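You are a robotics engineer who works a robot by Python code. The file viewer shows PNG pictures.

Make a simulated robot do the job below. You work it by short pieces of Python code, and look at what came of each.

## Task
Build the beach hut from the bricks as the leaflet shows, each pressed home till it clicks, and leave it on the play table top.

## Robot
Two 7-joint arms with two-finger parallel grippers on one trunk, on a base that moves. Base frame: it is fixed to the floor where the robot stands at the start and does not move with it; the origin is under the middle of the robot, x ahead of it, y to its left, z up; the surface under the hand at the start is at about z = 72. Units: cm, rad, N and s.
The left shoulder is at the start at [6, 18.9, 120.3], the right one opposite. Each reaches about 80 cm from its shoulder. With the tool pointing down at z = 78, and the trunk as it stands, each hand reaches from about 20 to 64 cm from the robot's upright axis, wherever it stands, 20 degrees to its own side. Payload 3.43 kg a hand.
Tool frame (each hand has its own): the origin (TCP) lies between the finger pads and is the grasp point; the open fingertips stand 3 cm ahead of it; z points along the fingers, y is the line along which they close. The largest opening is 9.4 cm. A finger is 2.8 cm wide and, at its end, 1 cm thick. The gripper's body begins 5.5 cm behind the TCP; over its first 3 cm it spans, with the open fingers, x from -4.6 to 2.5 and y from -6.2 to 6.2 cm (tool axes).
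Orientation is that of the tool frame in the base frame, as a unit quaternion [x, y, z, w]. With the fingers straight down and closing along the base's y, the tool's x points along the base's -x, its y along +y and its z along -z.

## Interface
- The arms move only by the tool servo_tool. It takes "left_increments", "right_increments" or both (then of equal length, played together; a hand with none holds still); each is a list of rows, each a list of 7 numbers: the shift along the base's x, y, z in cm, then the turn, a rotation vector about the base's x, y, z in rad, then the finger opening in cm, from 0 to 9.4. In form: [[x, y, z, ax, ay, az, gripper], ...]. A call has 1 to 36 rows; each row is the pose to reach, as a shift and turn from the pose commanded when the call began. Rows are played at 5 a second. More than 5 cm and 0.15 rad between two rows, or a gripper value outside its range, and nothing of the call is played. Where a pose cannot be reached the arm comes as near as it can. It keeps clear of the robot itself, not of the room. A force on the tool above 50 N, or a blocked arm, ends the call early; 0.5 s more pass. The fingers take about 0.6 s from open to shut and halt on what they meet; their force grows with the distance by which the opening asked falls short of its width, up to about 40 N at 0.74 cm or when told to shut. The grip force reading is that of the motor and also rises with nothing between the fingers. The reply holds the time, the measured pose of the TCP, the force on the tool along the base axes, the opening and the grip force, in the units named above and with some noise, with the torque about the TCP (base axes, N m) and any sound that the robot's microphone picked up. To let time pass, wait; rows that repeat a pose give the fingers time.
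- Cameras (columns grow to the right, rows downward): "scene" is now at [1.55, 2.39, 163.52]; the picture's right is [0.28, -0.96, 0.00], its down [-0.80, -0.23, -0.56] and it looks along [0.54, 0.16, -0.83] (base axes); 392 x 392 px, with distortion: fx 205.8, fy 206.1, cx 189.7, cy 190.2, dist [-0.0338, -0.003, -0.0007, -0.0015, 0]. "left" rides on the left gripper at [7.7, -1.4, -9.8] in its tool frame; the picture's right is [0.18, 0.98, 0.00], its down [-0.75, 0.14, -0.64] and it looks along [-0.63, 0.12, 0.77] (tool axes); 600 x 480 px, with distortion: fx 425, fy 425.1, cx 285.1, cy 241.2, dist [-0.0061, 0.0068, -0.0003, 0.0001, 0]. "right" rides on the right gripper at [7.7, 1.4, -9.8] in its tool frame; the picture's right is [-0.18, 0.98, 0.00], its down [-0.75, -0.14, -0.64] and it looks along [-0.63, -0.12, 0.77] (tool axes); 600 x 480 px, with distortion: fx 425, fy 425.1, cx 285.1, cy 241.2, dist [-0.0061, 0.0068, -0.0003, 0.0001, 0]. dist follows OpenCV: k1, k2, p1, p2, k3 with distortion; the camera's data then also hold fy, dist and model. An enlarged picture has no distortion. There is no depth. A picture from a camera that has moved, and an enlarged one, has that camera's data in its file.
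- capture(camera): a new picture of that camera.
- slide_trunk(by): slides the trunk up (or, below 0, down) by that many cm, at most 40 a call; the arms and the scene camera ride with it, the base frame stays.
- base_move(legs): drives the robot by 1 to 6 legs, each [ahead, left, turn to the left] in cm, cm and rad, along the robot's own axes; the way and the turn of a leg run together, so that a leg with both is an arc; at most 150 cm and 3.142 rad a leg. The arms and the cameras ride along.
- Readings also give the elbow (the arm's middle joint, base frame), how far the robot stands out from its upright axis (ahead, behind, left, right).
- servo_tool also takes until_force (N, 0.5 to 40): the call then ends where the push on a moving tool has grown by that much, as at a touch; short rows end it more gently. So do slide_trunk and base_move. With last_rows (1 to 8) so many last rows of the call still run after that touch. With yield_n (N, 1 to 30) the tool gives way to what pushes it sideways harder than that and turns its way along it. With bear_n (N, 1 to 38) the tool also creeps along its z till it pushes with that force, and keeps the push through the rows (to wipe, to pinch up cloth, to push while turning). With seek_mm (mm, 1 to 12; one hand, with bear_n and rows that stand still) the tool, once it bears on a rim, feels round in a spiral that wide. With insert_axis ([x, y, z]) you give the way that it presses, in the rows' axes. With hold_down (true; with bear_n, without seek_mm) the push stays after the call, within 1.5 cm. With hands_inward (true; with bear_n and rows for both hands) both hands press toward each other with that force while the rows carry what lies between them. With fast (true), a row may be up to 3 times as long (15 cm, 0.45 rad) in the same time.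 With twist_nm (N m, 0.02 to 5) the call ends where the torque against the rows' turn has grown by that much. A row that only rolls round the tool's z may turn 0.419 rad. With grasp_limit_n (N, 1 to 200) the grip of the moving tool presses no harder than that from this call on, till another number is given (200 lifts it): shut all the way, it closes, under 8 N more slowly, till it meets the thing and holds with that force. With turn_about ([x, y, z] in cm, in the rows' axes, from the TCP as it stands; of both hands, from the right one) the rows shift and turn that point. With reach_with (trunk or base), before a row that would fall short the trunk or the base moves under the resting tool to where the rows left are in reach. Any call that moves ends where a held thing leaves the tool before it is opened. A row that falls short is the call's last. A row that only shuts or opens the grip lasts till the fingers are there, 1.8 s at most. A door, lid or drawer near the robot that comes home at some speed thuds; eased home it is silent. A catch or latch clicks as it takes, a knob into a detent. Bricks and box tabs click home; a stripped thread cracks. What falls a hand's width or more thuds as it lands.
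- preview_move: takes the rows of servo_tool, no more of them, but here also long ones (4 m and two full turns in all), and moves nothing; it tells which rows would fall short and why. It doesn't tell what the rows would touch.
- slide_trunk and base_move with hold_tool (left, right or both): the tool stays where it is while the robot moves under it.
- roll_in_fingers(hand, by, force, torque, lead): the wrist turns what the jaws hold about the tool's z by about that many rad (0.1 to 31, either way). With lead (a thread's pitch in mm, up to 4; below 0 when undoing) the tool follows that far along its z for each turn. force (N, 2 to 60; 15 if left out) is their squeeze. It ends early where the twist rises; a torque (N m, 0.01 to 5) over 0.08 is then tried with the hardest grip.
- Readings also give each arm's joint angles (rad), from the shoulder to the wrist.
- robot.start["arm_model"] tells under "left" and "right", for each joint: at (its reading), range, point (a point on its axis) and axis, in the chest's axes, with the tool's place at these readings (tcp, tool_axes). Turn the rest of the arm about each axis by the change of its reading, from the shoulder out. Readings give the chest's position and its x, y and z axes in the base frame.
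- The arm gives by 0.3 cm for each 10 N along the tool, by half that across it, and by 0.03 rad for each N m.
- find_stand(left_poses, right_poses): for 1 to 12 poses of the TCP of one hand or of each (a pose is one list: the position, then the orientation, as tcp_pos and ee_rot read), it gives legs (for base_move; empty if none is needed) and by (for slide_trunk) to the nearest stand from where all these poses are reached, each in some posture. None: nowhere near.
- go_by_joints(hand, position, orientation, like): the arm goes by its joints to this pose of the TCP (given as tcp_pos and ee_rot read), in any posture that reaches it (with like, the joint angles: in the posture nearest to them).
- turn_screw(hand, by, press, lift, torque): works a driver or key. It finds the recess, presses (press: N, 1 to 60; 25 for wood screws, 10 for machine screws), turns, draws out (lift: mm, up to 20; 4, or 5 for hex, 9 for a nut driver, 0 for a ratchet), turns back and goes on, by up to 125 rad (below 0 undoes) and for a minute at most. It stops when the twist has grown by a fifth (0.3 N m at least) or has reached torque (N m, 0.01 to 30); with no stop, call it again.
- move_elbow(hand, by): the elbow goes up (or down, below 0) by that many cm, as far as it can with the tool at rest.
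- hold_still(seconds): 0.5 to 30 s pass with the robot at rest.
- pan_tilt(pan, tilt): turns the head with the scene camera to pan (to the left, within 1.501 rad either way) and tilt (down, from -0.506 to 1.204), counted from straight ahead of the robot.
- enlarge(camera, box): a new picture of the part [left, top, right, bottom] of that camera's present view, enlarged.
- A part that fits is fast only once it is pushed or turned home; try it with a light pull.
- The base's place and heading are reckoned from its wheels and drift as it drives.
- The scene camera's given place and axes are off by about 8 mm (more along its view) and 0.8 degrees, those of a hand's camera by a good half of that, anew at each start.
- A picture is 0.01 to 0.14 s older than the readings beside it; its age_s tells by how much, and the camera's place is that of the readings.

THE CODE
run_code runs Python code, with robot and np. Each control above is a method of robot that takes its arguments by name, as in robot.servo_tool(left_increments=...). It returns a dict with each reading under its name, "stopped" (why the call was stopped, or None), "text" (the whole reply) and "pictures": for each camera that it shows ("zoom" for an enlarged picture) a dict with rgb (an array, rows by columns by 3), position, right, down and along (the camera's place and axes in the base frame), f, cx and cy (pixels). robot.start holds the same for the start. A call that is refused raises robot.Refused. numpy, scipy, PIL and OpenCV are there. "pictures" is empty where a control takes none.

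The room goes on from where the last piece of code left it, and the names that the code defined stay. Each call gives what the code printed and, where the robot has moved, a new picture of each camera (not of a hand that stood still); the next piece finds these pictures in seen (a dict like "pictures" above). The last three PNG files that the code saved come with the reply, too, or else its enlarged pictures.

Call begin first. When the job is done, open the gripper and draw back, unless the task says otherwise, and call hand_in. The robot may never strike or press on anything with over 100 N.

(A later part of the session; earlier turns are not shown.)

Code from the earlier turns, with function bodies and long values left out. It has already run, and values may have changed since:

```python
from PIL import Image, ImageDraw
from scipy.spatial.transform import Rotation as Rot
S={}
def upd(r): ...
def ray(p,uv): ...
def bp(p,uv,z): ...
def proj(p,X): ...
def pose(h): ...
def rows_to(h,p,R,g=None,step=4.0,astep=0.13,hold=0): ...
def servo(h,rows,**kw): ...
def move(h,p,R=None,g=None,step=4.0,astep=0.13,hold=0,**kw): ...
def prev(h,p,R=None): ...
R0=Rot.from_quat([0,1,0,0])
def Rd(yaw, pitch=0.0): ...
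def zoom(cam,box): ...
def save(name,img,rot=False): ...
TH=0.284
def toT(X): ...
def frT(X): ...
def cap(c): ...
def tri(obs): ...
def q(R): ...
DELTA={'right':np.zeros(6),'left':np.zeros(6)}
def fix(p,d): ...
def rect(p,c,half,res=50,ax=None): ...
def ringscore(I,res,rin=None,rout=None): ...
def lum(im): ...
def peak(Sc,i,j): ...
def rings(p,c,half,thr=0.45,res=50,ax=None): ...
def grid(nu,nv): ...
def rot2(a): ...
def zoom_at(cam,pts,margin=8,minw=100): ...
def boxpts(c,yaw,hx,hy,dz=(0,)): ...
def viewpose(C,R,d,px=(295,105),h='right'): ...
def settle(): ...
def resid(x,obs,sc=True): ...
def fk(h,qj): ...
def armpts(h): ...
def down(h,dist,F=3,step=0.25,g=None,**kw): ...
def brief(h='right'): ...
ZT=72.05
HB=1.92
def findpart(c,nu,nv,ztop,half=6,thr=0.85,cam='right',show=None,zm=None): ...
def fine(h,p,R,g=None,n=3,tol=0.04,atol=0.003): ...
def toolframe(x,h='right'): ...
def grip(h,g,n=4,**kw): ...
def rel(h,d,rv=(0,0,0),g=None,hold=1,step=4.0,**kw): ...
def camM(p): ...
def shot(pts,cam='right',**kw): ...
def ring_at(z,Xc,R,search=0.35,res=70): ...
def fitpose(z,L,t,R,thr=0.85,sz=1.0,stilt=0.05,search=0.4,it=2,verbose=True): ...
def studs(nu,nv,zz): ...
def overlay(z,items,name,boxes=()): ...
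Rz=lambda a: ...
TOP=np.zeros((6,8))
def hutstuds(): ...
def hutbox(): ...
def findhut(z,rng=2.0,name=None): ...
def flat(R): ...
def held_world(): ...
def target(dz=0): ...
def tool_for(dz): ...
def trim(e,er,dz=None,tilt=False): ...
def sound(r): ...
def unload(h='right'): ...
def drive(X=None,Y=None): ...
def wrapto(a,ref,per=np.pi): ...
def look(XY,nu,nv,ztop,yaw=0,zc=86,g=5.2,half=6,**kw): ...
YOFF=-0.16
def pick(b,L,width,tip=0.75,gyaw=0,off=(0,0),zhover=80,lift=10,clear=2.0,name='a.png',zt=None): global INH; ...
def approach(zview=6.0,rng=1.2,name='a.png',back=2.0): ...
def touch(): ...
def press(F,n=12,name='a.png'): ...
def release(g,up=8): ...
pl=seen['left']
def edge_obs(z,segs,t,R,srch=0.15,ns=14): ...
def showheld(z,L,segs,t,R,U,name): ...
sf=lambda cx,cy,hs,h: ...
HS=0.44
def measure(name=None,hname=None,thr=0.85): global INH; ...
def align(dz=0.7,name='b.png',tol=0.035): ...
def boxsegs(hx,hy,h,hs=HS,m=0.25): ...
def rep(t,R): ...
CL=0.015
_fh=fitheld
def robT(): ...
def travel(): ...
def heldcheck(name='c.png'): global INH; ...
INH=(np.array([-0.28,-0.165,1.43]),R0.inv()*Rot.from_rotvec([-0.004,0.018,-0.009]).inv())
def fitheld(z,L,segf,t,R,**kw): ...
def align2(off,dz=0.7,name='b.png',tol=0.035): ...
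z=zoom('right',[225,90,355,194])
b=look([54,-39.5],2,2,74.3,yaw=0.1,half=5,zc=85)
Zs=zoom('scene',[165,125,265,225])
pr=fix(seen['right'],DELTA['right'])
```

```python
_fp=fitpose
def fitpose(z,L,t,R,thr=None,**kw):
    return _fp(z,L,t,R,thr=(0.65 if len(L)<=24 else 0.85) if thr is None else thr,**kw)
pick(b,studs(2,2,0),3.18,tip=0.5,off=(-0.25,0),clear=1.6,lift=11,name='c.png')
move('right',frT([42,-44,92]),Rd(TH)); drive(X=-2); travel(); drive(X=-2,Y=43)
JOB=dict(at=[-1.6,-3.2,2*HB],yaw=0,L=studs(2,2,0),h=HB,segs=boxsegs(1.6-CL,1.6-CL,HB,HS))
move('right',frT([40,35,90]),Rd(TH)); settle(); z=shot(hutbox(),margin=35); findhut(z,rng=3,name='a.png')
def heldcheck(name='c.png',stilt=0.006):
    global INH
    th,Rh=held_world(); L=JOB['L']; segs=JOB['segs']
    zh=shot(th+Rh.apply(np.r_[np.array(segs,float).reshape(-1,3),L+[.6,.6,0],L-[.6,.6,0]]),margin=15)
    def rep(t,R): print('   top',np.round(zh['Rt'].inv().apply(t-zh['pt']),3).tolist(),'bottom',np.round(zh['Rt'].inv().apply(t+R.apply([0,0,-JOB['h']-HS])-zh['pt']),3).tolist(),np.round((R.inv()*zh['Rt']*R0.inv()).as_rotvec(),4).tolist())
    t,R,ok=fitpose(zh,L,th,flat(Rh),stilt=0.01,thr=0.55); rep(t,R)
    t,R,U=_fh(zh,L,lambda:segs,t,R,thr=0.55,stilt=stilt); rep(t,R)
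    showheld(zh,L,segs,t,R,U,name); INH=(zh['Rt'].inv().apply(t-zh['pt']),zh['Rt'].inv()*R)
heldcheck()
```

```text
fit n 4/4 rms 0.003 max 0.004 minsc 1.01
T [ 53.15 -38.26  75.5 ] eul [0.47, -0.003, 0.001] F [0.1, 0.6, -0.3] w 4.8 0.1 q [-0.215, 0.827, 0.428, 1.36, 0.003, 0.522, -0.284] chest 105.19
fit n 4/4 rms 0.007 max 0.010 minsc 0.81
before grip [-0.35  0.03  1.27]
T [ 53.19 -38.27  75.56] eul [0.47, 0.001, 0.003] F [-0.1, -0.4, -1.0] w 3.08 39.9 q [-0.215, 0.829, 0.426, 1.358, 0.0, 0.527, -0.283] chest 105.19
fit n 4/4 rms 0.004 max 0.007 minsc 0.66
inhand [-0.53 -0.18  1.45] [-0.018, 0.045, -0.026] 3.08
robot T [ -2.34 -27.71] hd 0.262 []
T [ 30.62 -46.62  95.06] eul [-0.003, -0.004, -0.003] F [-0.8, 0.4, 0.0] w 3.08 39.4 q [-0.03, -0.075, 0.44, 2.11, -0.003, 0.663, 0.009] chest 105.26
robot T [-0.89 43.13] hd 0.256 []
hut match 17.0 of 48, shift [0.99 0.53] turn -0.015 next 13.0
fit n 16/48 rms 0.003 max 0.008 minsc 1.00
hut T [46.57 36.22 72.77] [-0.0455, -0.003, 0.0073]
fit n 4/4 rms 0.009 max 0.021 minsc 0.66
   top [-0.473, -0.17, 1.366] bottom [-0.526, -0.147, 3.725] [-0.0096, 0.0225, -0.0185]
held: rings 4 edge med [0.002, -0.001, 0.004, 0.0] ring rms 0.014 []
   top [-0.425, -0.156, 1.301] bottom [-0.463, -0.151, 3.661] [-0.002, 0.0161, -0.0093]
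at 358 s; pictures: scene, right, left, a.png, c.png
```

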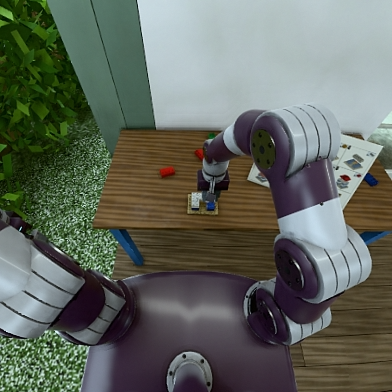

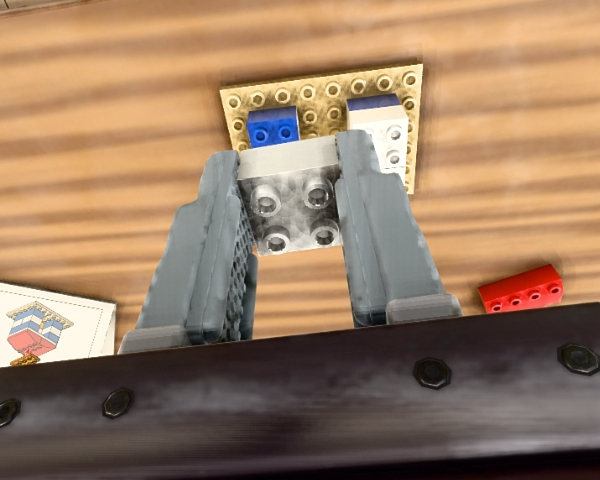

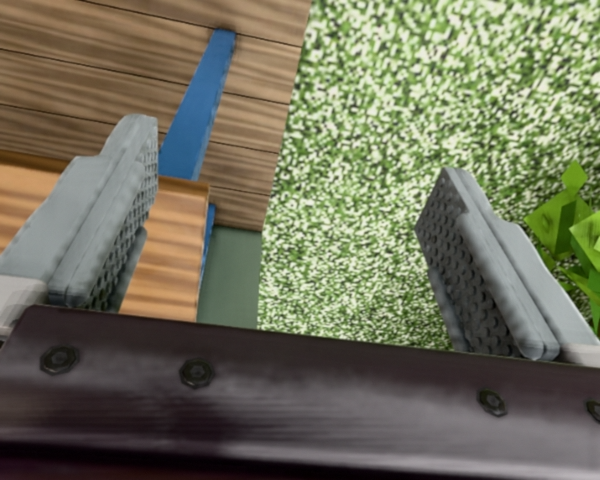

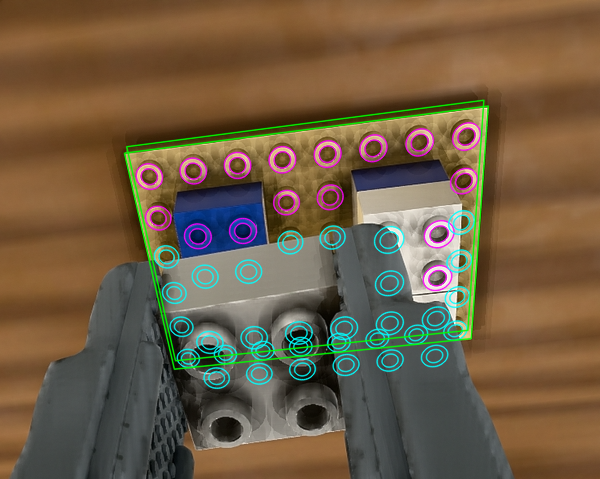

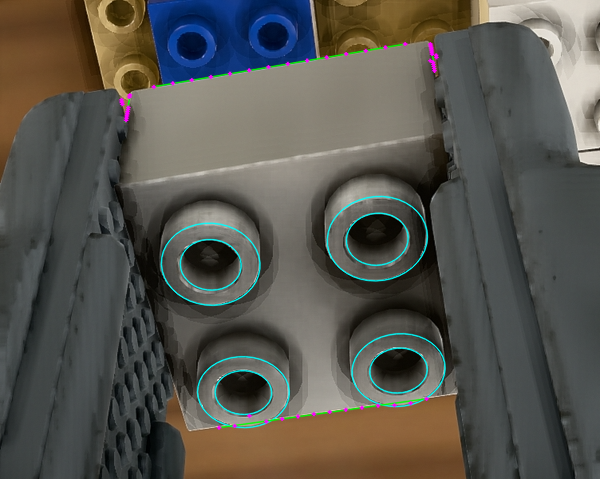

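```python
INH=(np.array([-0.40,-0.16,1.27]),R0.inv()*Rot.from_rotvec([-0.002,0.010,-0.009]).inv()); JOB['freeze']=True
e,er=align2((-0.2,0),dz=0.58,tol=0.05)
def touch(d=0.8):
    r=down('right',d,F=4,step=0.06); settle(); e,er=measure(); return e,er
e,er=touch(); z=zoom('right',[225,90,355,194]); save('c.png',z['rgb'])
```

```text
ring drift [0.0, -0.005] 4
fit n 23/48 rms 0.006 max 0.027 minsc 0.90
err [0.157, -0.031, 4.287] rot [-0.0057, 0.0021, 0.0123] inhand [-0.4, -0.16, 1.27] hut [46.51, 36.14, 72.94] [-0.047, -0.004, 0.007]
  ring drift [0.001, -0.001] 4
fit n 22/48 rms 0.006 max 0.029 minsc 0.87
err [0.141, -0.009, 2.697] rot [-0.0073, -0.0043, -0.0014] inhand [-0.4, -0.16, 1.27] hut [46.59, 36.13, 72.94] [-0.046, -0.005, 0.008]
  ring drift [0.003, -0.002] 4
fit n 22/48 rms 0.006 max 0.023 minsc 0.92
err [0.028, -0.039, 2.711] rot [-0.0073, -0.0047, -0.0015] inhand [-0.4, -0.16, 1.27] hut [46.45, 36.09, 72.92] [-0.047, -0.005, 0.007]
  ring drift [-0.0, -0.004] 4
fit n 21/48 rms 0.004 max 0.019 minsc 0.95
err [-0.161, -0.017, 0.67] rot [-0.0073, -0.004, -0.0014] inhand [-0.4, -0.16, 1.27] hut [46.37, 36.08, 72.86] [-0.044, -0.006, 0.006]
  ring drift [0.002, -0.004] 4
fit n 21/48 rms 0.005 max 0.022 minsc 0.94
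err [-0.042, 0.083, 0.59] rot [-0.0071, -0.0038, -0.0012] inhand [-0.4, -0.16, 1.27] hut [46.42, 36.15, 72.92] [-0.047, -0.006, 0.006]
  ring drift [0.002, -0.004] 4
fit n 22/48 rms 0.005 max 0.019 minsc 0.87
err [0.034, -0.027, 0.665] rot [-0.0071, -0.0039, -0.0012] inhand [-0.4, -0.16, 1.27] hut [46.49, 36.19, 72.89] [-0.045, -0.004, 0.006]
T [44.39 33.17 78.71] eul [-0.058, 0.0, 0.0] F [-0.1, 0.1, -0.1] w 3.08 40.9 q [-0.251, 0.634, 0.499, 1.532, -0.003, 0.476, 0.283] chest 105.19
STOPPED: stopped in row 11 (right hand): the force on the tool changed by as much as was asked; the commanded pose now lies on the row's line, as far along as the tool got
  ring drift [0.002, -0.004] 4
fit n 21/48 rms 0.005 max 0.024 minsc 0.92
err [0.04, -0.008, 0.3] rot [-0.0072, -0.0032, -0.0014] inhand [-0.4, -0.16, 1.27] hut [46.35, 36.1, 72.84] [-0.045, -0.006, 0.007]
at 371 s; pictures: scene, right, b.png, c.png
```

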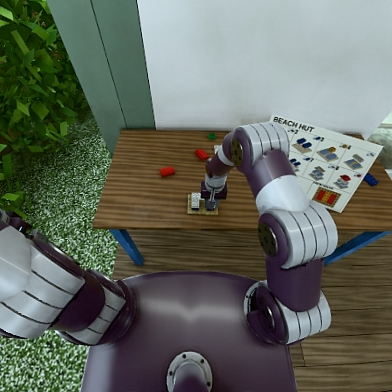

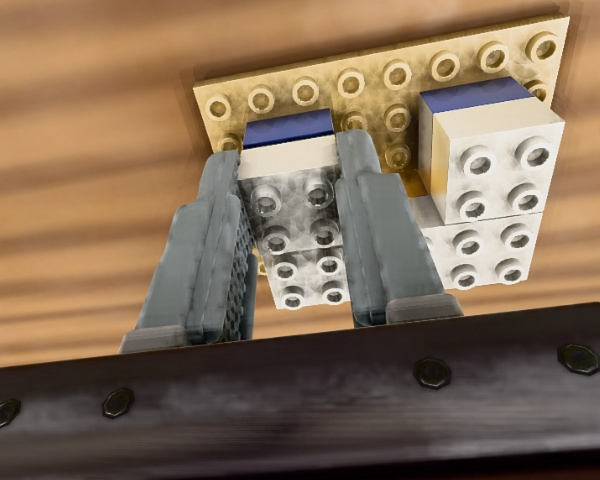

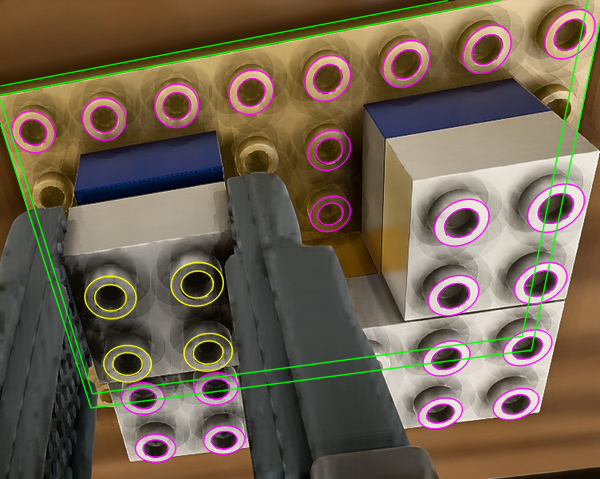

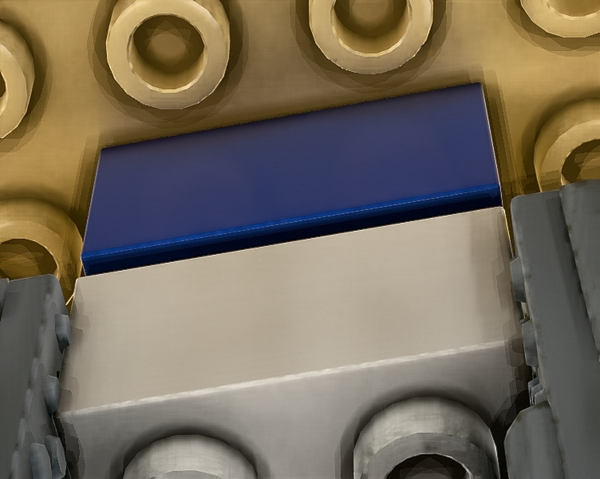

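```python
r,e,er=press(10,6)
r,e,er=press(26,10,name='b.png')
assert 'click' in r['text'] and e[2]<0.06
release(4.2,up=12); TOP[1:3,1:3]=2*HB
move('right',frT([44,36,90]),Rd(TH)); settle(); z=shot(hutbox(),margin=15); findhut(z,rng=0.7,name='c.png')
travel(); drive(Y=-29); drive(X=7)
b=look([58,-46],2,4,74.3,yaw=0.2,half=6,zc=85)
```

```text
press 10 []
T [44.43 33.29 78.01] eul [-0.058, -0.002, -0.0] F [-0.6, -0.9, 7.0] w 3.08 39.8 q [-0.251, 0.649, 0.504, 1.525, -0.003, 0.461, 0.284] chest 105.22
  ring drift [0.001, -0.001] 4
fit n 21/48 rms 0.004 max 0.018 minsc 0.97
err [0.041, -0.007, 0.025] rot [-0.0071, -0.0062, -0.002] inhand [-0.4, -0.16, 1.27] hut [46.56, 36.16, 72.92] [-0.045, -0.006, 0.008]
press 26 ['heard: click']
T [44.43 33.29 77.96] eul [-0.055, -0.004, 0.002] F [-1.4, -2.7, 25.8] w 3.08 39.9 q [-0.25, 0.654, 0.503, 1.518, 0.0, 0.461, 0.279] chest 105.27
  ring drift [0.001, -0.005] 4
fit n 21/48 rms 0.004 max 0.017 minsc 0.98
err [0.044, -0.004, -0.022] rot [-0.0054, -0.009, -0.0014] inhand [-0.4, -0.16, 1.27] hut [46.45, 36.16, 72.93] [-0.044, -0.005, 0.009]
unloaded 3.45
hut match 31.9 of 48, shift [0.08 0.1 ] turn 0.000 next 0.0
fit n 31/48 rms 0.005 max 0.017 minsc 0.88
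hut T [46.57 36.23 72.87] [-0.0441, -0.003, 0.0081]
T [32.05 24.21 94.97] eul [0.007, 0.0, -0.002] F [0.1, -0.7, 0.4] w 4.17 0.0 q [-0.028, -0.079, 0.457, 2.094, 0.002, 0.668, -0.007] chest 105.3
robot T [ -0.82 -28.13] hd 0.255 []
robot T [  7.22 -27.99] hd 0.259 []
T [ 55.96 -46.62  84.95] eul [0.201, -0.004, -0.001] F [0.9, -0.1, -0.1] w 5.15 0.0 q [-0.042, 0.567, 0.419, 1.482, 0.003, 0.67, -0.19] chest 105.22
part: n 8 / 8 rings 8 T [ 57.88 -46.15  74.35] yaw-TH 0.301 rms 0.002 sc 1.42
at 392 s; pictures: scene, right, left, b.png, c.png, a.png
```

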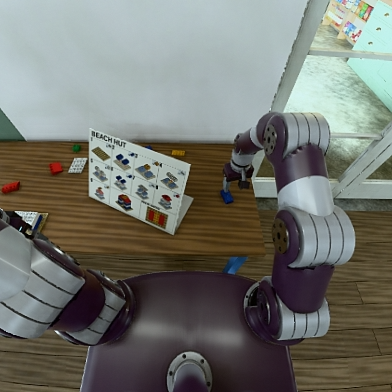

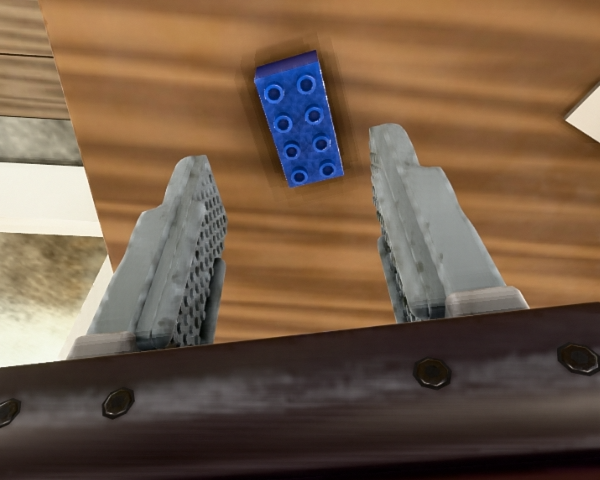

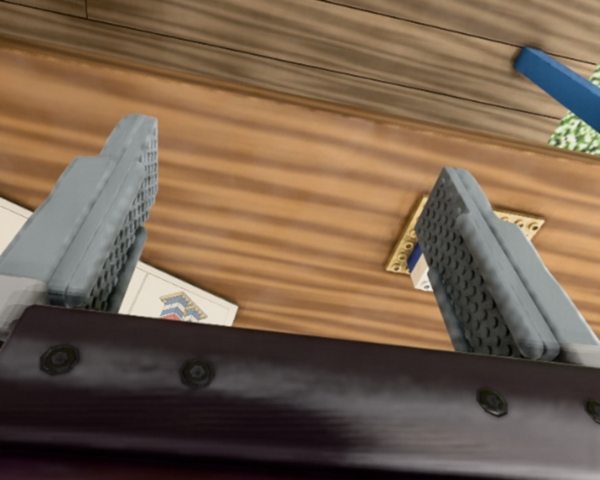

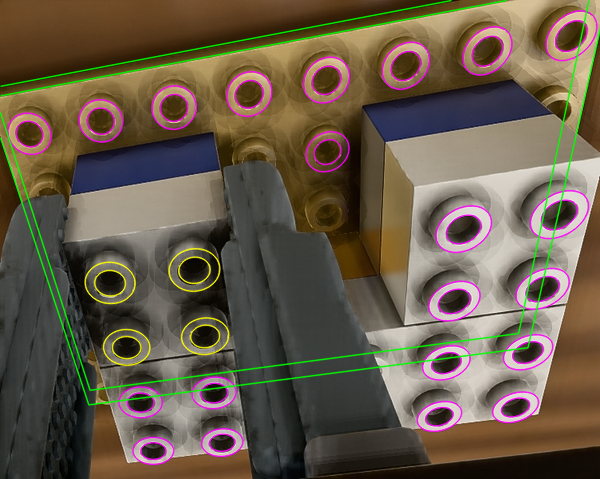

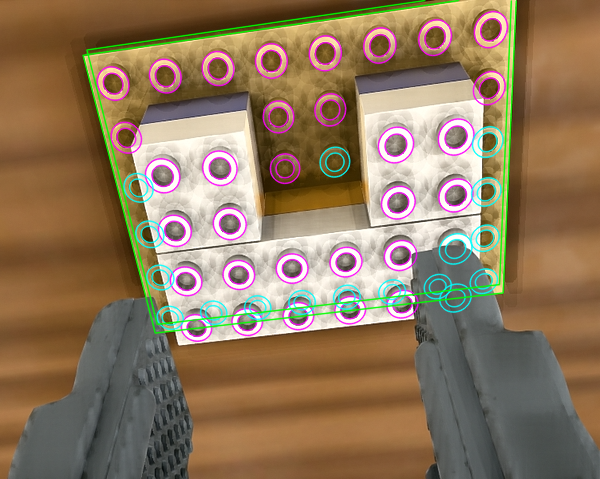

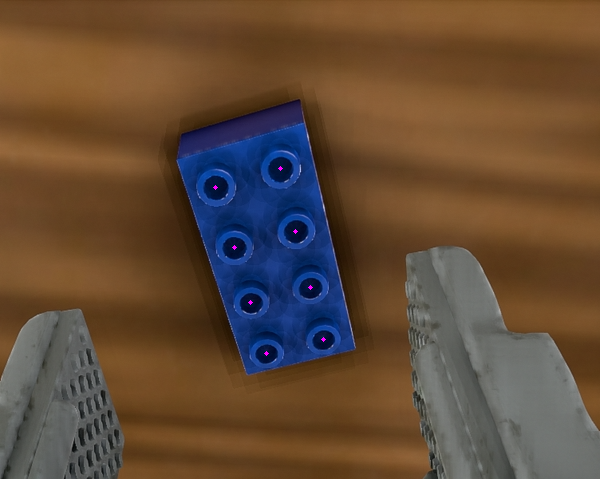

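```python
move('right',frT([57,-48,93]),Rd(TH+0.85,-0.35),g=9.4); settle(); brief()
pr=fix(cap('right'),DELTA['right']); PB=pr
```

```text
T [ 57.06 -47.95  92.77] eul [0.851, -0.343, 0.003] F [-0.1, -0.1, 0.1] w 9.38 0.0 q [0.122, 0.323, 0.476, 1.557, 0.494, 0.656, -1.379] chest 105.22
at 394 s; pictures: scene, right
```

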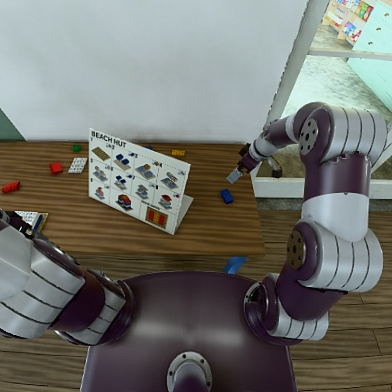

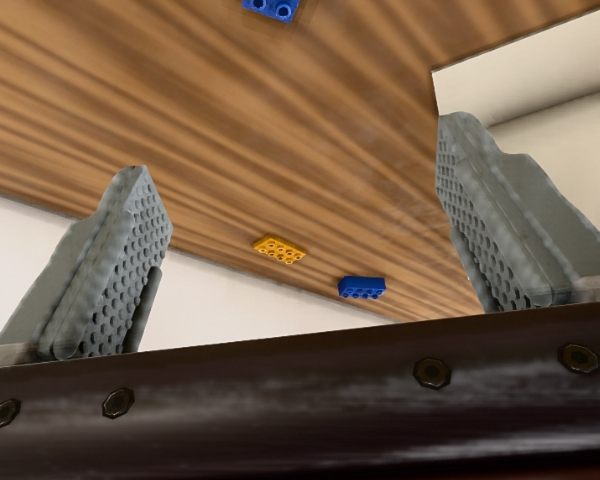

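```python
cb=bp(PB,[362,292],74.3)[0]; cy=bp(PB,[280,251],73.0)[0]; print(toT(cb),toT(cy),toT(bp(PB,[[0,196],[172,247],[395,320]],72.05)))
b4=findpart(cb,2,4,74.3,half=5,thr=0.6,show='a.png'); by=findpart(cy,2,4,73.0,half=5,thr=0.6,show='b.png')
move('right',frT([56,-46.5,86]),Rd(TH+0.3),g=5.2)
pick(b,studs(2,4,0),3.18,tip=0.75,lift=11,name='c.png')
move('right',frT([45,-46,92]),Rd(TH)); drive(X=-2); travel(); drive(X=-1,Y=43)
```

```text
[85.78 -8.31 74.3 ] [ 84.59 -24.84  73.  ] [[ 92.46 -54.13  72.05]
 [ 92.4  -35.67  72.05]
 [ 94.65  11.8   72.05]]
part: n 8 / 8 rings 8 T [86.28 -7.6  74.47] yaw-TH -1.135 rms 0.008 sc 1.16
part: n 8 / 8 rings 8 T [ 85.05 -24.4   73.11] yaw-TH -1.678 rms 0.007 sc 1.46
fit n 8/8 rms 0.002 max 0.004 minsc 1.22
T [ 57.83 -46.02  76.05] eul [0.309, 0.001, 0.002] F [-0.4, 0.2, 0.1] w 5.19 0.1 q [-0.054, 0.829, 0.44, 1.304, 0.002, 0.569, -0.283] chest 105.22
fit n 8/8 rms 0.003 max 0.009 minsc 1.13
before grip [-0.02 -0.12  1.72]
T [ 57.96 -46.08  75.98] eul [0.304, -0.003, -0.003] F [-0.7, 0.2, 0.3] w 3.05 40.1 q [-0.054, 0.826, 0.443, 1.307, -0.002, 0.56, -0.279] chest 105.22
fit n 8/8 rms 0.005 max 0.010 minsc 1.02
inhand [ 0.02 -0.17  1.78] [-0.01, 0.012, -0.013] 3.04
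robot T [ -2.39 -28.1 ] hd 0.254 []
T [ 30.74 -47.17  95.04] eul [-0.005, 0.004, 0.003] F [0.3, -0.2, 0.1] w 3.04 39.9 q [-0.026, -0.087, 0.476, 2.077, 0.005, 0.675, 0.002] chest 105.28
robot T [-1.1  41.02] hd 0.253 []
at 413 s; pictures: scene, right, left, a.png, b.png, c.png
```

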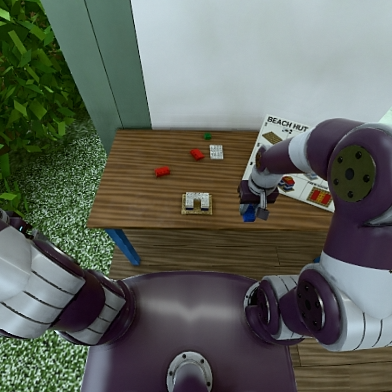

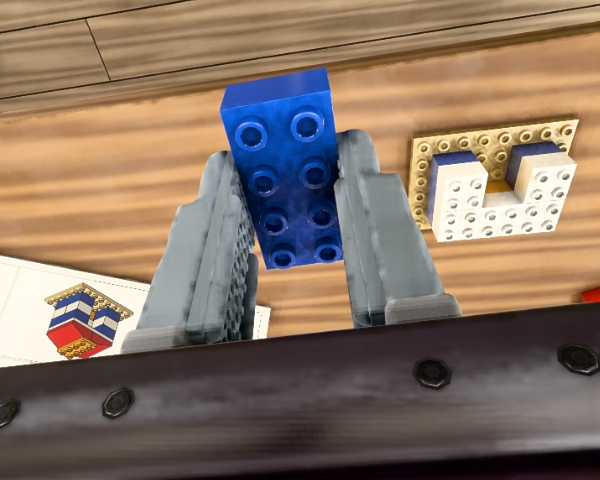

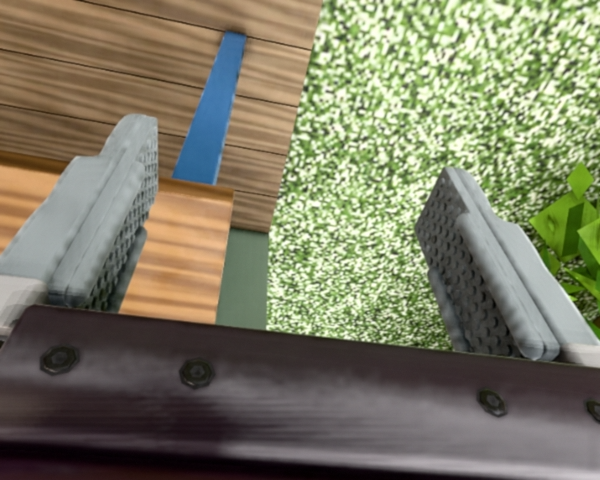

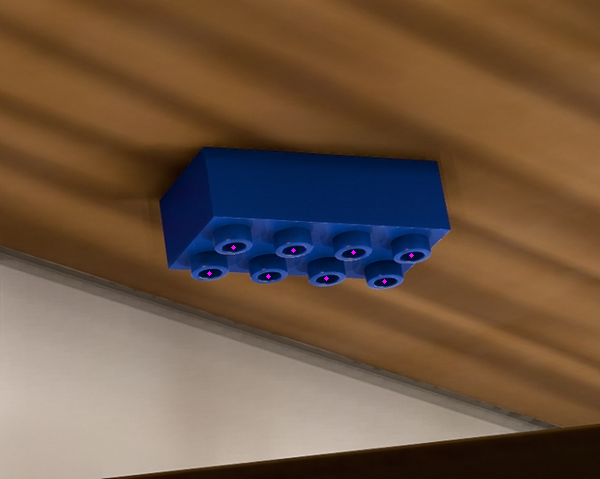

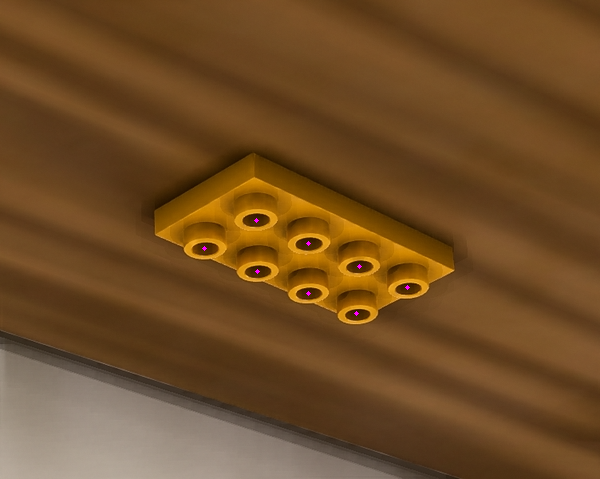

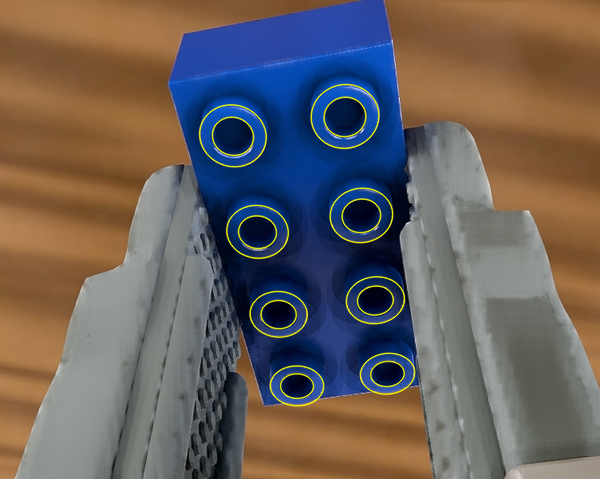

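```python
JOB=dict(at=[0,3.2,3*HB],yaw=0,L=studs(2,4,0),h=HB,segs=boxsegs(3.2-CL,1.6-CL,HB,HS),ringonly=True,sz=0.2)
settle(); z=shot(hutbox(),margin=25); findhut(z,rng=3,name='a.png')
p,R=tool_for(7); move('right',p,R); e,er=align(dz=0.62,tol=0.045)
e,er=touch()
```

```text
hut match 34.0 of 48, shift [-0.06  0.3 ] turn -0.015 next 23.4
fit n 35/48 rms 0.005 max 0.020 minsc 0.97
hut T [46.45 36.45 73.06] [-0.053, -0.0046, 0.0068]
fit n 8/8 rms 0.004 max 0.009 minsc 0.98
fit n 19/48 rms 0.005 max 0.012 minsc 0.86
err [0.015, 0.162, 2.716] rot [0.0058, -0.0089, 0.0007] inhand [0.02, -0.17, 1.77] hut [46.8, 36.27, 72.91] [-0.055, -0.003, 0.008]
fit n 8/8 rms 0.004 max 0.009 minsc 0.95
fit n 19/48 rms 0.005 max 0.013 minsc 0.98
err [-0.031, -0.077, 0.995] rot [-0.0007, -0.0071, -0.0042] inhand [0.02, -0.17, 1.77] hut [46.68, 36.29, 72.86] [-0.053, -0.004, 0.009]
fit n 8/8 rms 0.003 max 0.007 minsc 0.96
fit n 18/48 rms 0.005 max 0.015 minsc 0.99
err [-0.061, -0.007, 0.609] rot [0.0005, -0.0063, -0.0039] inhand [0.02, -0.17, 1.77] hut [46.62, 36.38, 72.86] [-0.054, -0.005, 0.008]
fit n 8/8 rms 0.004 max 0.007 minsc 0.96
fit n 18/48 rms 0.004 max 0.012 minsc 0.97
err [0.007, -0.046, 0.622] rot [-0.0007, -0.0057, 0.0046] inhand [0.02, -0.17, 1.78] hut [46.67, 36.19, 72.8] [-0.053, -0.004, 0.008]
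fit n 8/8 rms 0.004 max 0.008 minsc 1.01
fit n 18/48 rms 0.004 max 0.012 minsc 0.99
err [-0.015, 0.037, 0.626] rot [-0.001, -0.0031, -0.0046] inhand [0.02, -0.17, 1.78] hut [46.66, 36.35, 72.86] [-0.054, -0.002, 0.009]
T [46.78 39.71 81.05] eul [-0.07, 0.003, -0.008] F [-1.0, 0.6, -0.3] w 3.04 39.9 q [-0.426, 0.723, 0.417, 1.335, -0.005, 0.672, 0.464] chest 105.27
STOPPED: stopped in row 8 (right hand): the force on the tool changed by as much as was asked; the commanded pose now lies on the row's line, as far along as the tool got
fit n 8/8 rms 0.004 max 0.011 minsc 1.01
fit n 19/48 rms 0.006 max 0.021 minsc 0.87
err [0.044, -0.001, 0.318] rot [-0.0018, -0.0037, 0.001] inhand [0.02, -0.17, 1.78] hut [46.66, 36.32, 72.85] [-0.061, -0.005, 0.009]
at 425 s; pictures: scene, right, a.png, b.png
```

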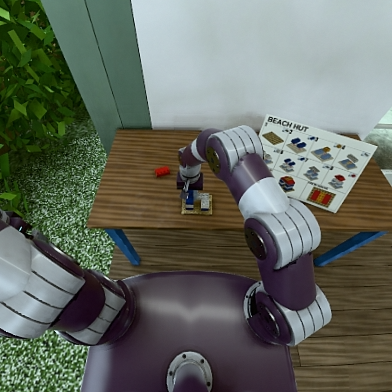

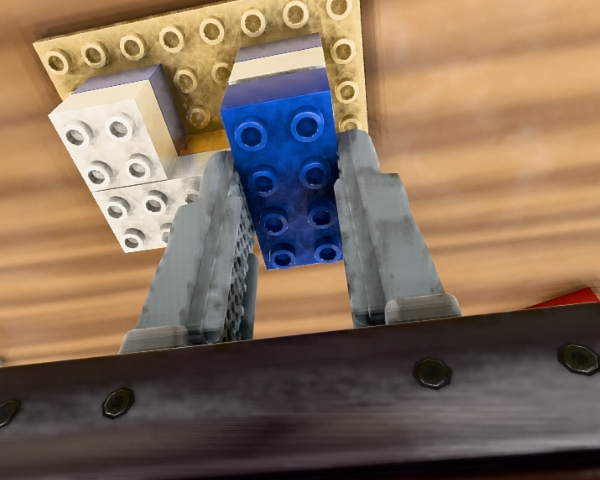

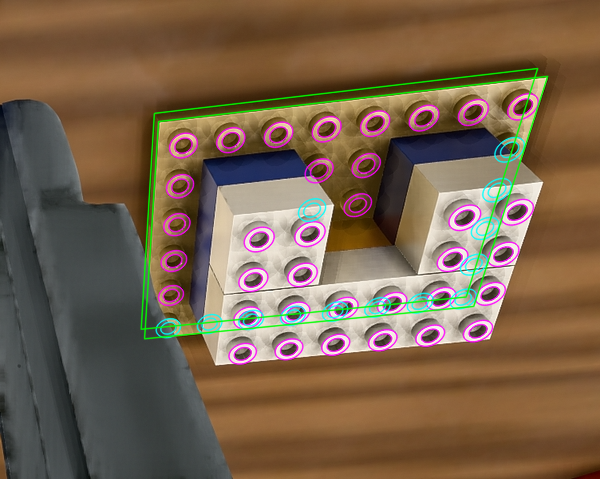

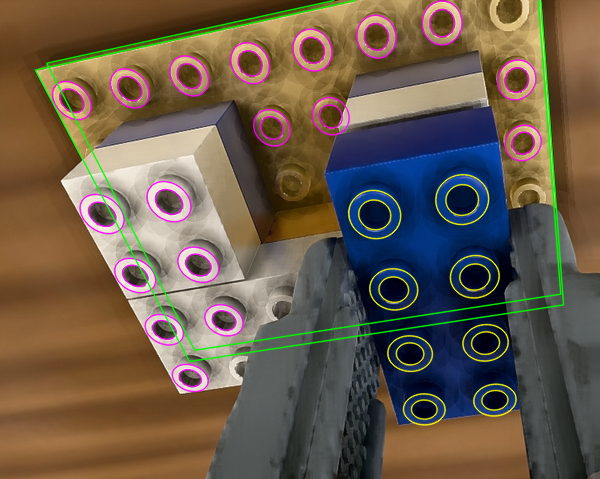

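```python
r,e,er=press(15,6); assert np.hypot(e[0],e[1])<0.1 and e[2]<0.36
r,e,er=press(34,12,name='b.png')
assert 'click' in r['text'] and e[2]<0.06
release(4.4,up=12); TOP[1:5,5:7]=3*HB
travel(); settle(); z=shot(hutbox(),margin=20); findhut(z,rng=0.8,name='a.png')
```

```text
press 15 []
T [46.75 39.67 80.77] eul [-0.07, -0.001, -0.006] F [-1.3, -3.1, 14.7] w 3.04 40.3 q [-0.424, 0.733, 0.419, 1.326, -0.007, 0.663, 0.468] chest 105.26
fit n 8/8 rms 0.004 max 0.008 minsc 0.94
fit n 18/48 rms 0.005 max 0.013 minsc 0.94
err [0.046, 0.0, 0.273] rot [-0.0021, -0.008, 0.0011] inhand [0.02, -0.17, 1.77] hut [46.46, 36.22, 72.88] [-0.06, -0.003, 0.008]
press 34 ['heard: click']
T [46.87 39.59 80.3 ] eul [-0.07, -0.003, -0.006] F [-3.3, -5.3, 34.0] w 3.04 40.2 q [-0.424, 0.747, 0.417, 1.316, -0.007, 0.66, 0.466] chest 105.25
fit n 8/8 rms 0.004 max 0.012 minsc 1.00
fit n 18/48 rms 0.004 max 0.009 minsc 1.01
err [0.038, -0.002, -0.014] rot [-0.0013, -0.0111, 0.0005] inhand [0.03, -0.17, 1.76] hut [46.55, 36.3, 72.84] [-0.058, -0.004, 0.007]
unloaded 7.16
T [32.18 22.37 95.24] eul [0.005, 0.002, 0.002] F [0.2, 0.4, 0.7] w 4.43 0.1 q [-0.035, -0.094, 0.487, 2.058, 0.005, 0.691, -0.005] chest 105.26
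hut match 28.4 of 48, shift [0.04 0.38] turn -0.015 next 5.0
fit n 29/48 rms 0.005 max 0.015 minsc 0.90
hut T [46.53 36.53 73.06] [-0.0625, -0.0021, 0.0083]
at 440 s; pictures: scene, right, b.png, a.png
```

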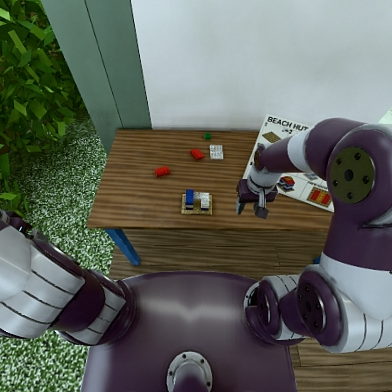

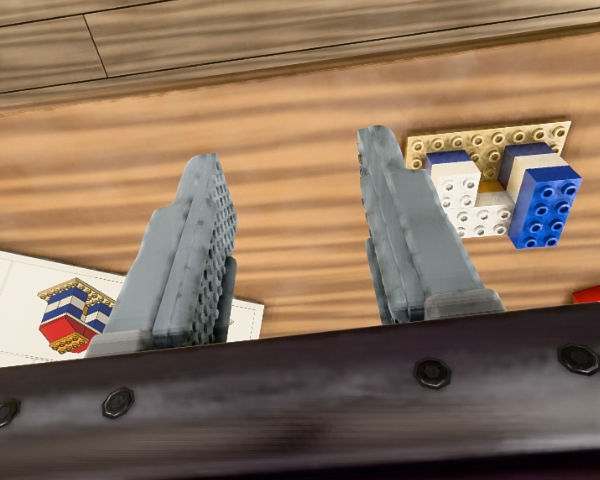

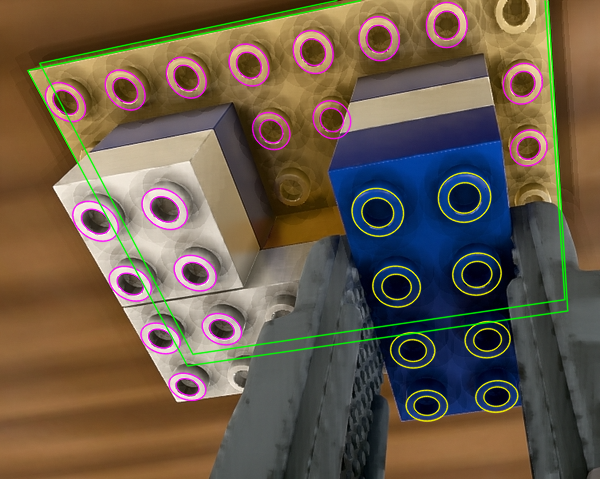

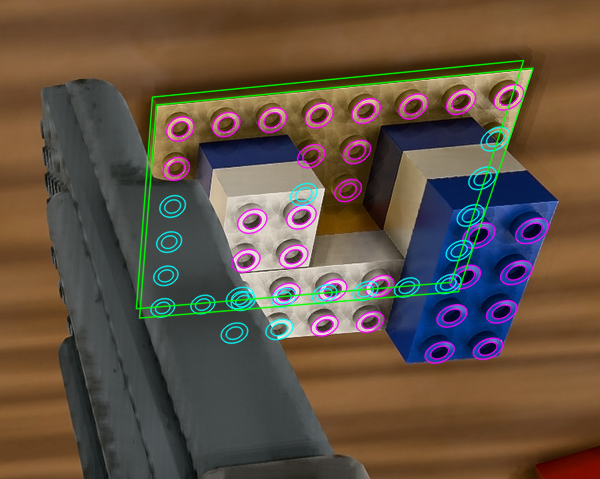

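```python
print('wall foot',toT(bp(pl,[[510,124],[440,178],[360,236],[308,279]],0)))
print('legs',toT(bp(pl,[[199,246],[297,277],[545,66]],0)))
print('front edge',toT(bp(pl,[[385,232],[255,326]],71)))
Image.fromarray(pl['rgb'][40:330,230:600]).resize((1110,870),Image.LANCZOS).save('a.png')
```

```text
wall foot [[ 95.9   61.25   0.  ]
 [ 95.54  34.65  -0.  ]
 [ 93.39  -7.7    0.  ]
 [ 93.94 -52.42   0.  ]]
legs [[ 39.28 -52.83   0.  ]
 [ 88.59 -53.67   0.  ]
 [ 88.23  77.73   0.  ]]
front edge [[33.92 82.49 71.  ]
 [33.15 49.89 71.  ]]
at 440 s; pictures: a.png
```

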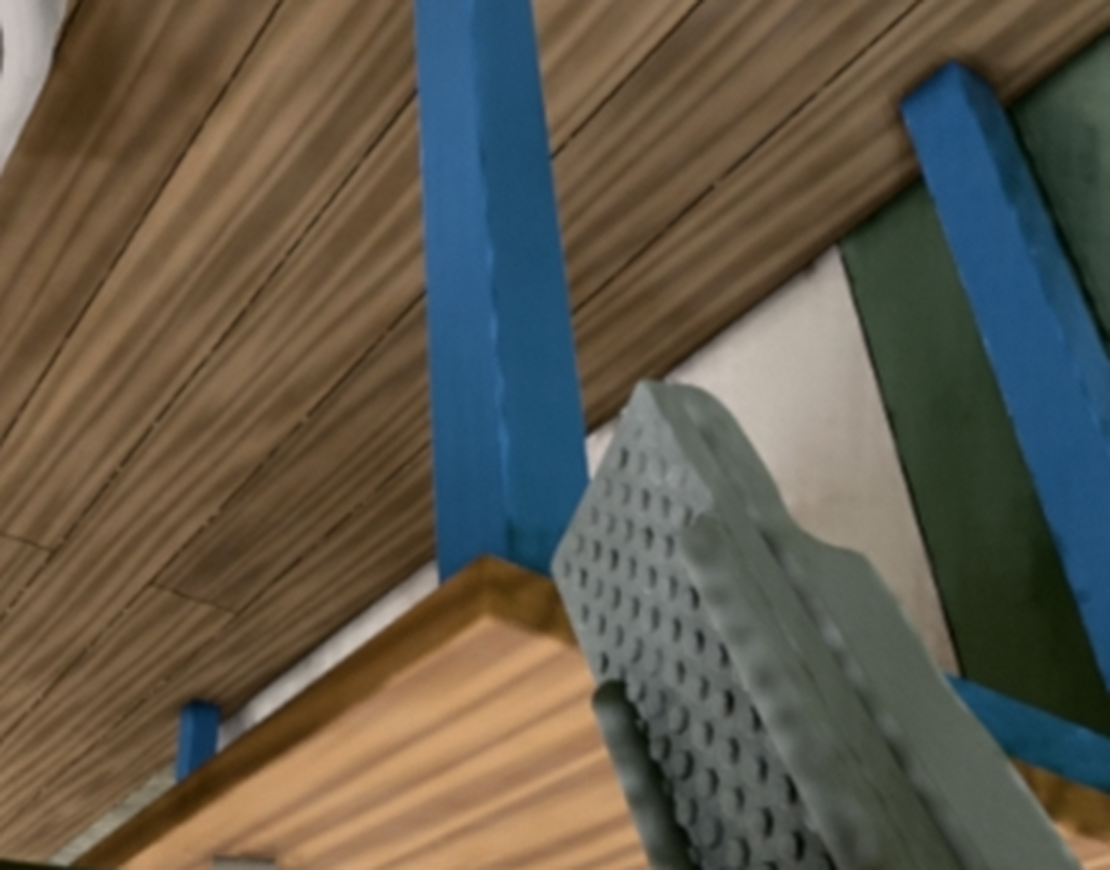

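```python
pr=fix(seen['right'],DELTA['right']); print('front edge by hand cam',toT(bp(pr,[[0,112],[300,66],[599,31]],72.0)))
upd(robot.slide_trunk(by=18)); move('right',frT(robT()+[25,-35,113]),Rd(TH)); brief(); brief('left')
drive(X=10,Y=12); print(S['stands out'])
```

```text
front edge by hand cam [[33.92 -1.27 72.  ]
 [34.53 22.66 72.  ]
 [35.82 43.88 72.  ]]
T [ 23.55   5.93 113.12] eul [0.003, -0.002, -0.0] F [1.2, 0.1, 0.3] w 4.43 0.1 q [0.67, -0.108, 0.435, 2.194, 0.0, 0.621, -0.707] chest 124.01
T [ 21.67  84.72 113.81] eul [-0.025, 0.004, 0.002] F [-0.9, 0.2, -0.5] w 9.39 0.0 q [1.033, 0.054, 0.318, 2.091, -0.007, 0.679, -1.019] chest 124.01
robot T [10.25 12.82] hd 0.249 []
[31.4, 26.4, 50.5, 40.0]
at 447 s; pictures: scene, right, left
```

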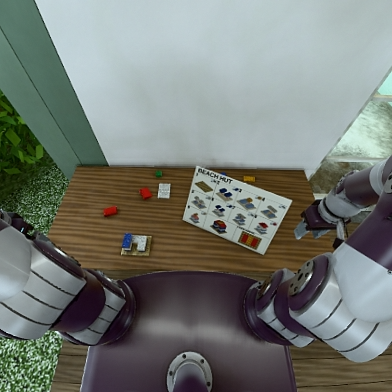

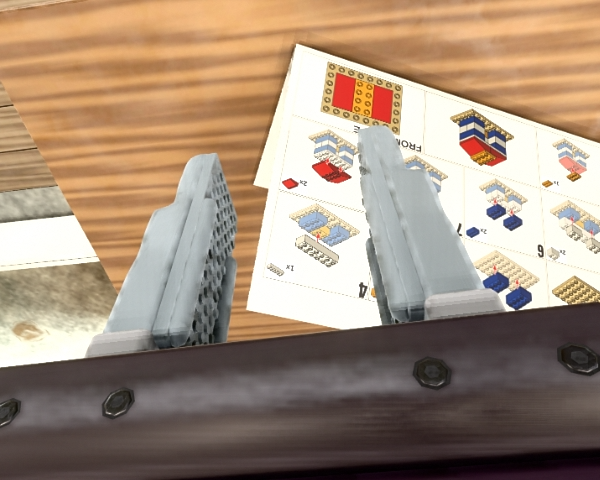

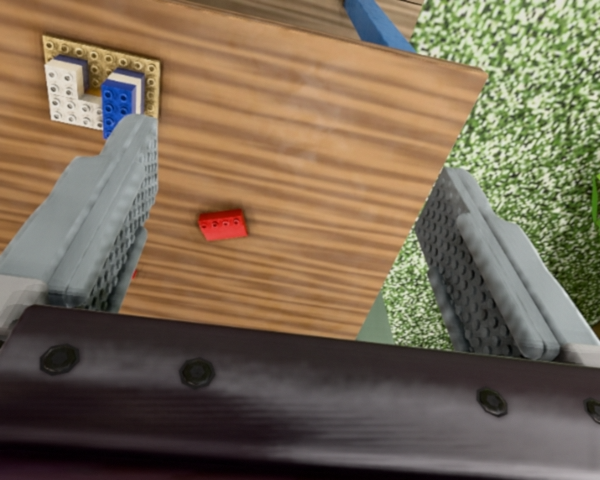

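```python
drive(X=33,Y=12)
print(prev('right',frT([78,-9,110]),Rd(TH-0.4)))
move('right',frT([78,-9,110]),Rd(TH-0.04)); settle(); brief(); print(toT(armpts('right')))
```

```text
robot T [33.27 11.74] hd 0.246 []
every row is in reach
T [ 77.87  -9.07 110.18] eul [-0.043, -0.002, -0.004] F [0.3, -0.6, -0.2] w 4.43 0.1 q [0.012, 0.361, 0.363, 1.677, -0.002, 0.74, -0.005] chest 123.89
[[ 38.29  -7.18 113.92]
 [ 38.29  -7.18 123.92]
 [ 43.89  -7.47 138.77]
 [ 56.99  -8.1  148.36]
 [ 65.38  -8.5  144.31]
 [ 77.78  -9.07 130.74]
 [ 77.78  -9.08 123.74]
 [ 77.79  -9.09 110.24]]
at 452 s; pictures: scene, right, left
```

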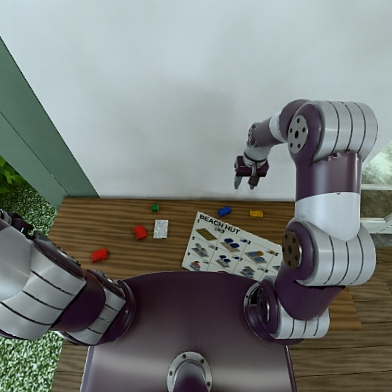

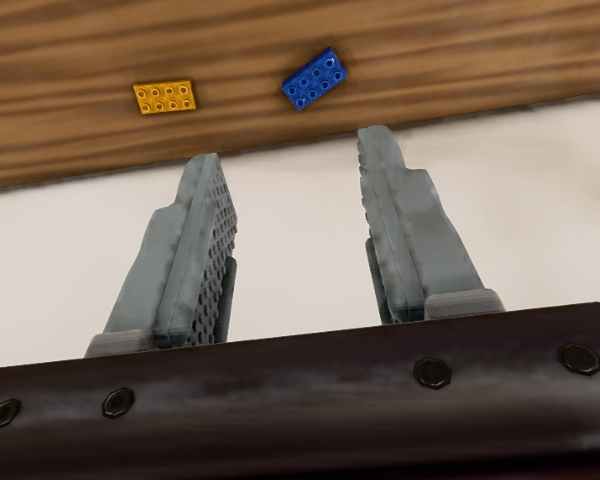

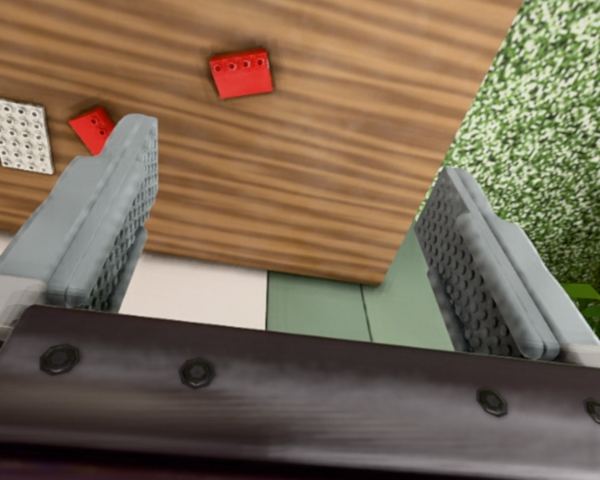

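```python
pr=fix(seen['right'],DELTA['right']); psn=seen['scene']
print('back edge',toT(bp(pr,[[0,190],[180,162],[300,141],[450,118],[599,96]],72.05)))
b4=findpart(bp(pr,[314,80],74.3)[0],2,4,74.3,half=5,show='a.png'); by=findpart(bp(pr,[165,98],73.0)[0],2,4,73.0,half=5,show='b.png')
print('scene: blue',toT(bp(psn,[224,211],74)),'leaflet top',toT(bp(psn,[[198,211],[283,247]],99.5)))
def tiltR(yaw,tilt): # fingers lean toward local +x (away from the camera side) by tilt
    return Rd(yaw,-tilt)
for R in (Rd(b4[3]),Rd(b4[3]+np.pi/2),tiltR(b4[3]+np.pi/2,0.15)):
    print(prev('right',[b4[0],b4[1],76],R))
    box=np.array([[x,y,zz] for x in(-4.6,2.5) for y in(-6.2,6.2) for zz in(-5.5,-8.5)]); print(toT(R.apply(box)+[b4[0],b4[1],76])[:,0].max())
```

```text
back edge [[ 92.25 -51.27  72.05]
 [ 93.43 -26.51  72.05]
 [ 93.85 -11.22  72.05]
 [ 94.74   6.5   72.05]
 [ 95.68  22.91  72.05]]
part: n 8 / 8 rings 8 T [86.6  -8.31 74.2 ] yaw-TH -1.144 rms 0.003 sc 1.45
part: n 8 / 8 rings 8 T [ 85.21 -25.04  72.76] yaw-TH -1.689 rms 0.006 sc 1.46
scene: blue [[87.76 -7.83 74.  ]] leaflet top [[ 73.7    7.41  99.5 ]
 [ 58.55 -20.86  99.5 ]]
every row is in reach
94.14735870787082
every row is in reach
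93.35373855397215
every row is in reach
92.55862674859019
at 452 s; pictures: scene, a.png, b.png
```

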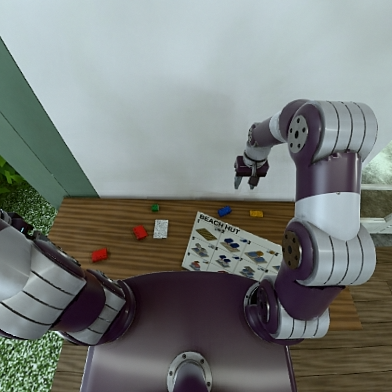

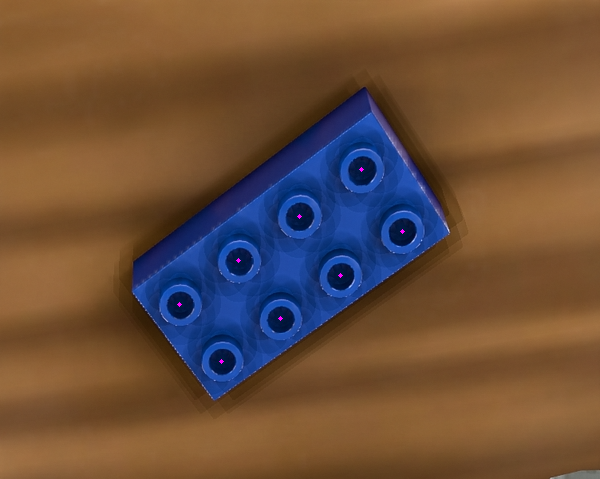

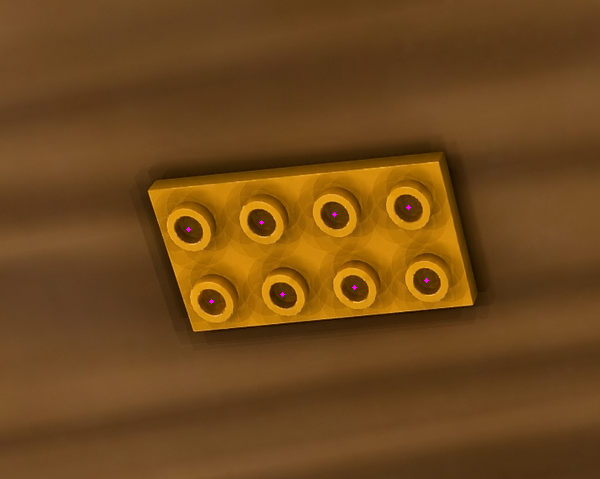

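```python
Rg=tiltR(b4[3]+np.pi/2,0.16)
def tcp_for_tip(c,R,ztip): return np.array([c[0],c[1],ztip])-R.apply([0,YOFF,3.0])
p=tcp_for_tip(b4,Rg,ZT+0.8)
move('right',p-Rg.apply([0,0,20]),Rg,g=8.0); brief()
r=move('right',p-Rg.apply([0,0,5.5]),Rg,step=1.5,until_force=4); settle(); brief(); print(toT(armpts('right')))
b4=findpart(b4,2,4,74.25,half=5,show='a.png')
```

```text
T [83.12 -9.84 95.47] eul [0.431, -0.16, 0.006] F [0.3, -0.6, 0.8] w 8.03 0.1 q [0.061, 0.705, 0.508, 1.452, 0.25, 0.347, -0.757] chest 123.89
T [85.15 -8.64 81.2 ] eul [0.429, -0.163, 0.001] F [-0.5, 0.5, -0.2] w 8.03 0.1 q [0.03, 1.171, 0.489, 1.087, 0.309, 0.264, -0.789] chest 123.85
[[ 38.36  -7.43 113.87]
 [ 38.37  -7.43 123.87]
 [ 52.96  -8.4  130.04]
 [ 68.43  -9.42 125.17]
 [ 74.94  -9.84 118.51]
 [ 81.99 -10.29 101.53]
 [ 83.01  -9.79  94.62]
 [ 84.98  -8.84  81.3 ]]
part: n 8 / 8 rings 8 T [86.44 -8.52 74.18] yaw-TH -1.145 rms 0.004 sc 1.39
at 460 s; pictures: scene, right, a.png
```

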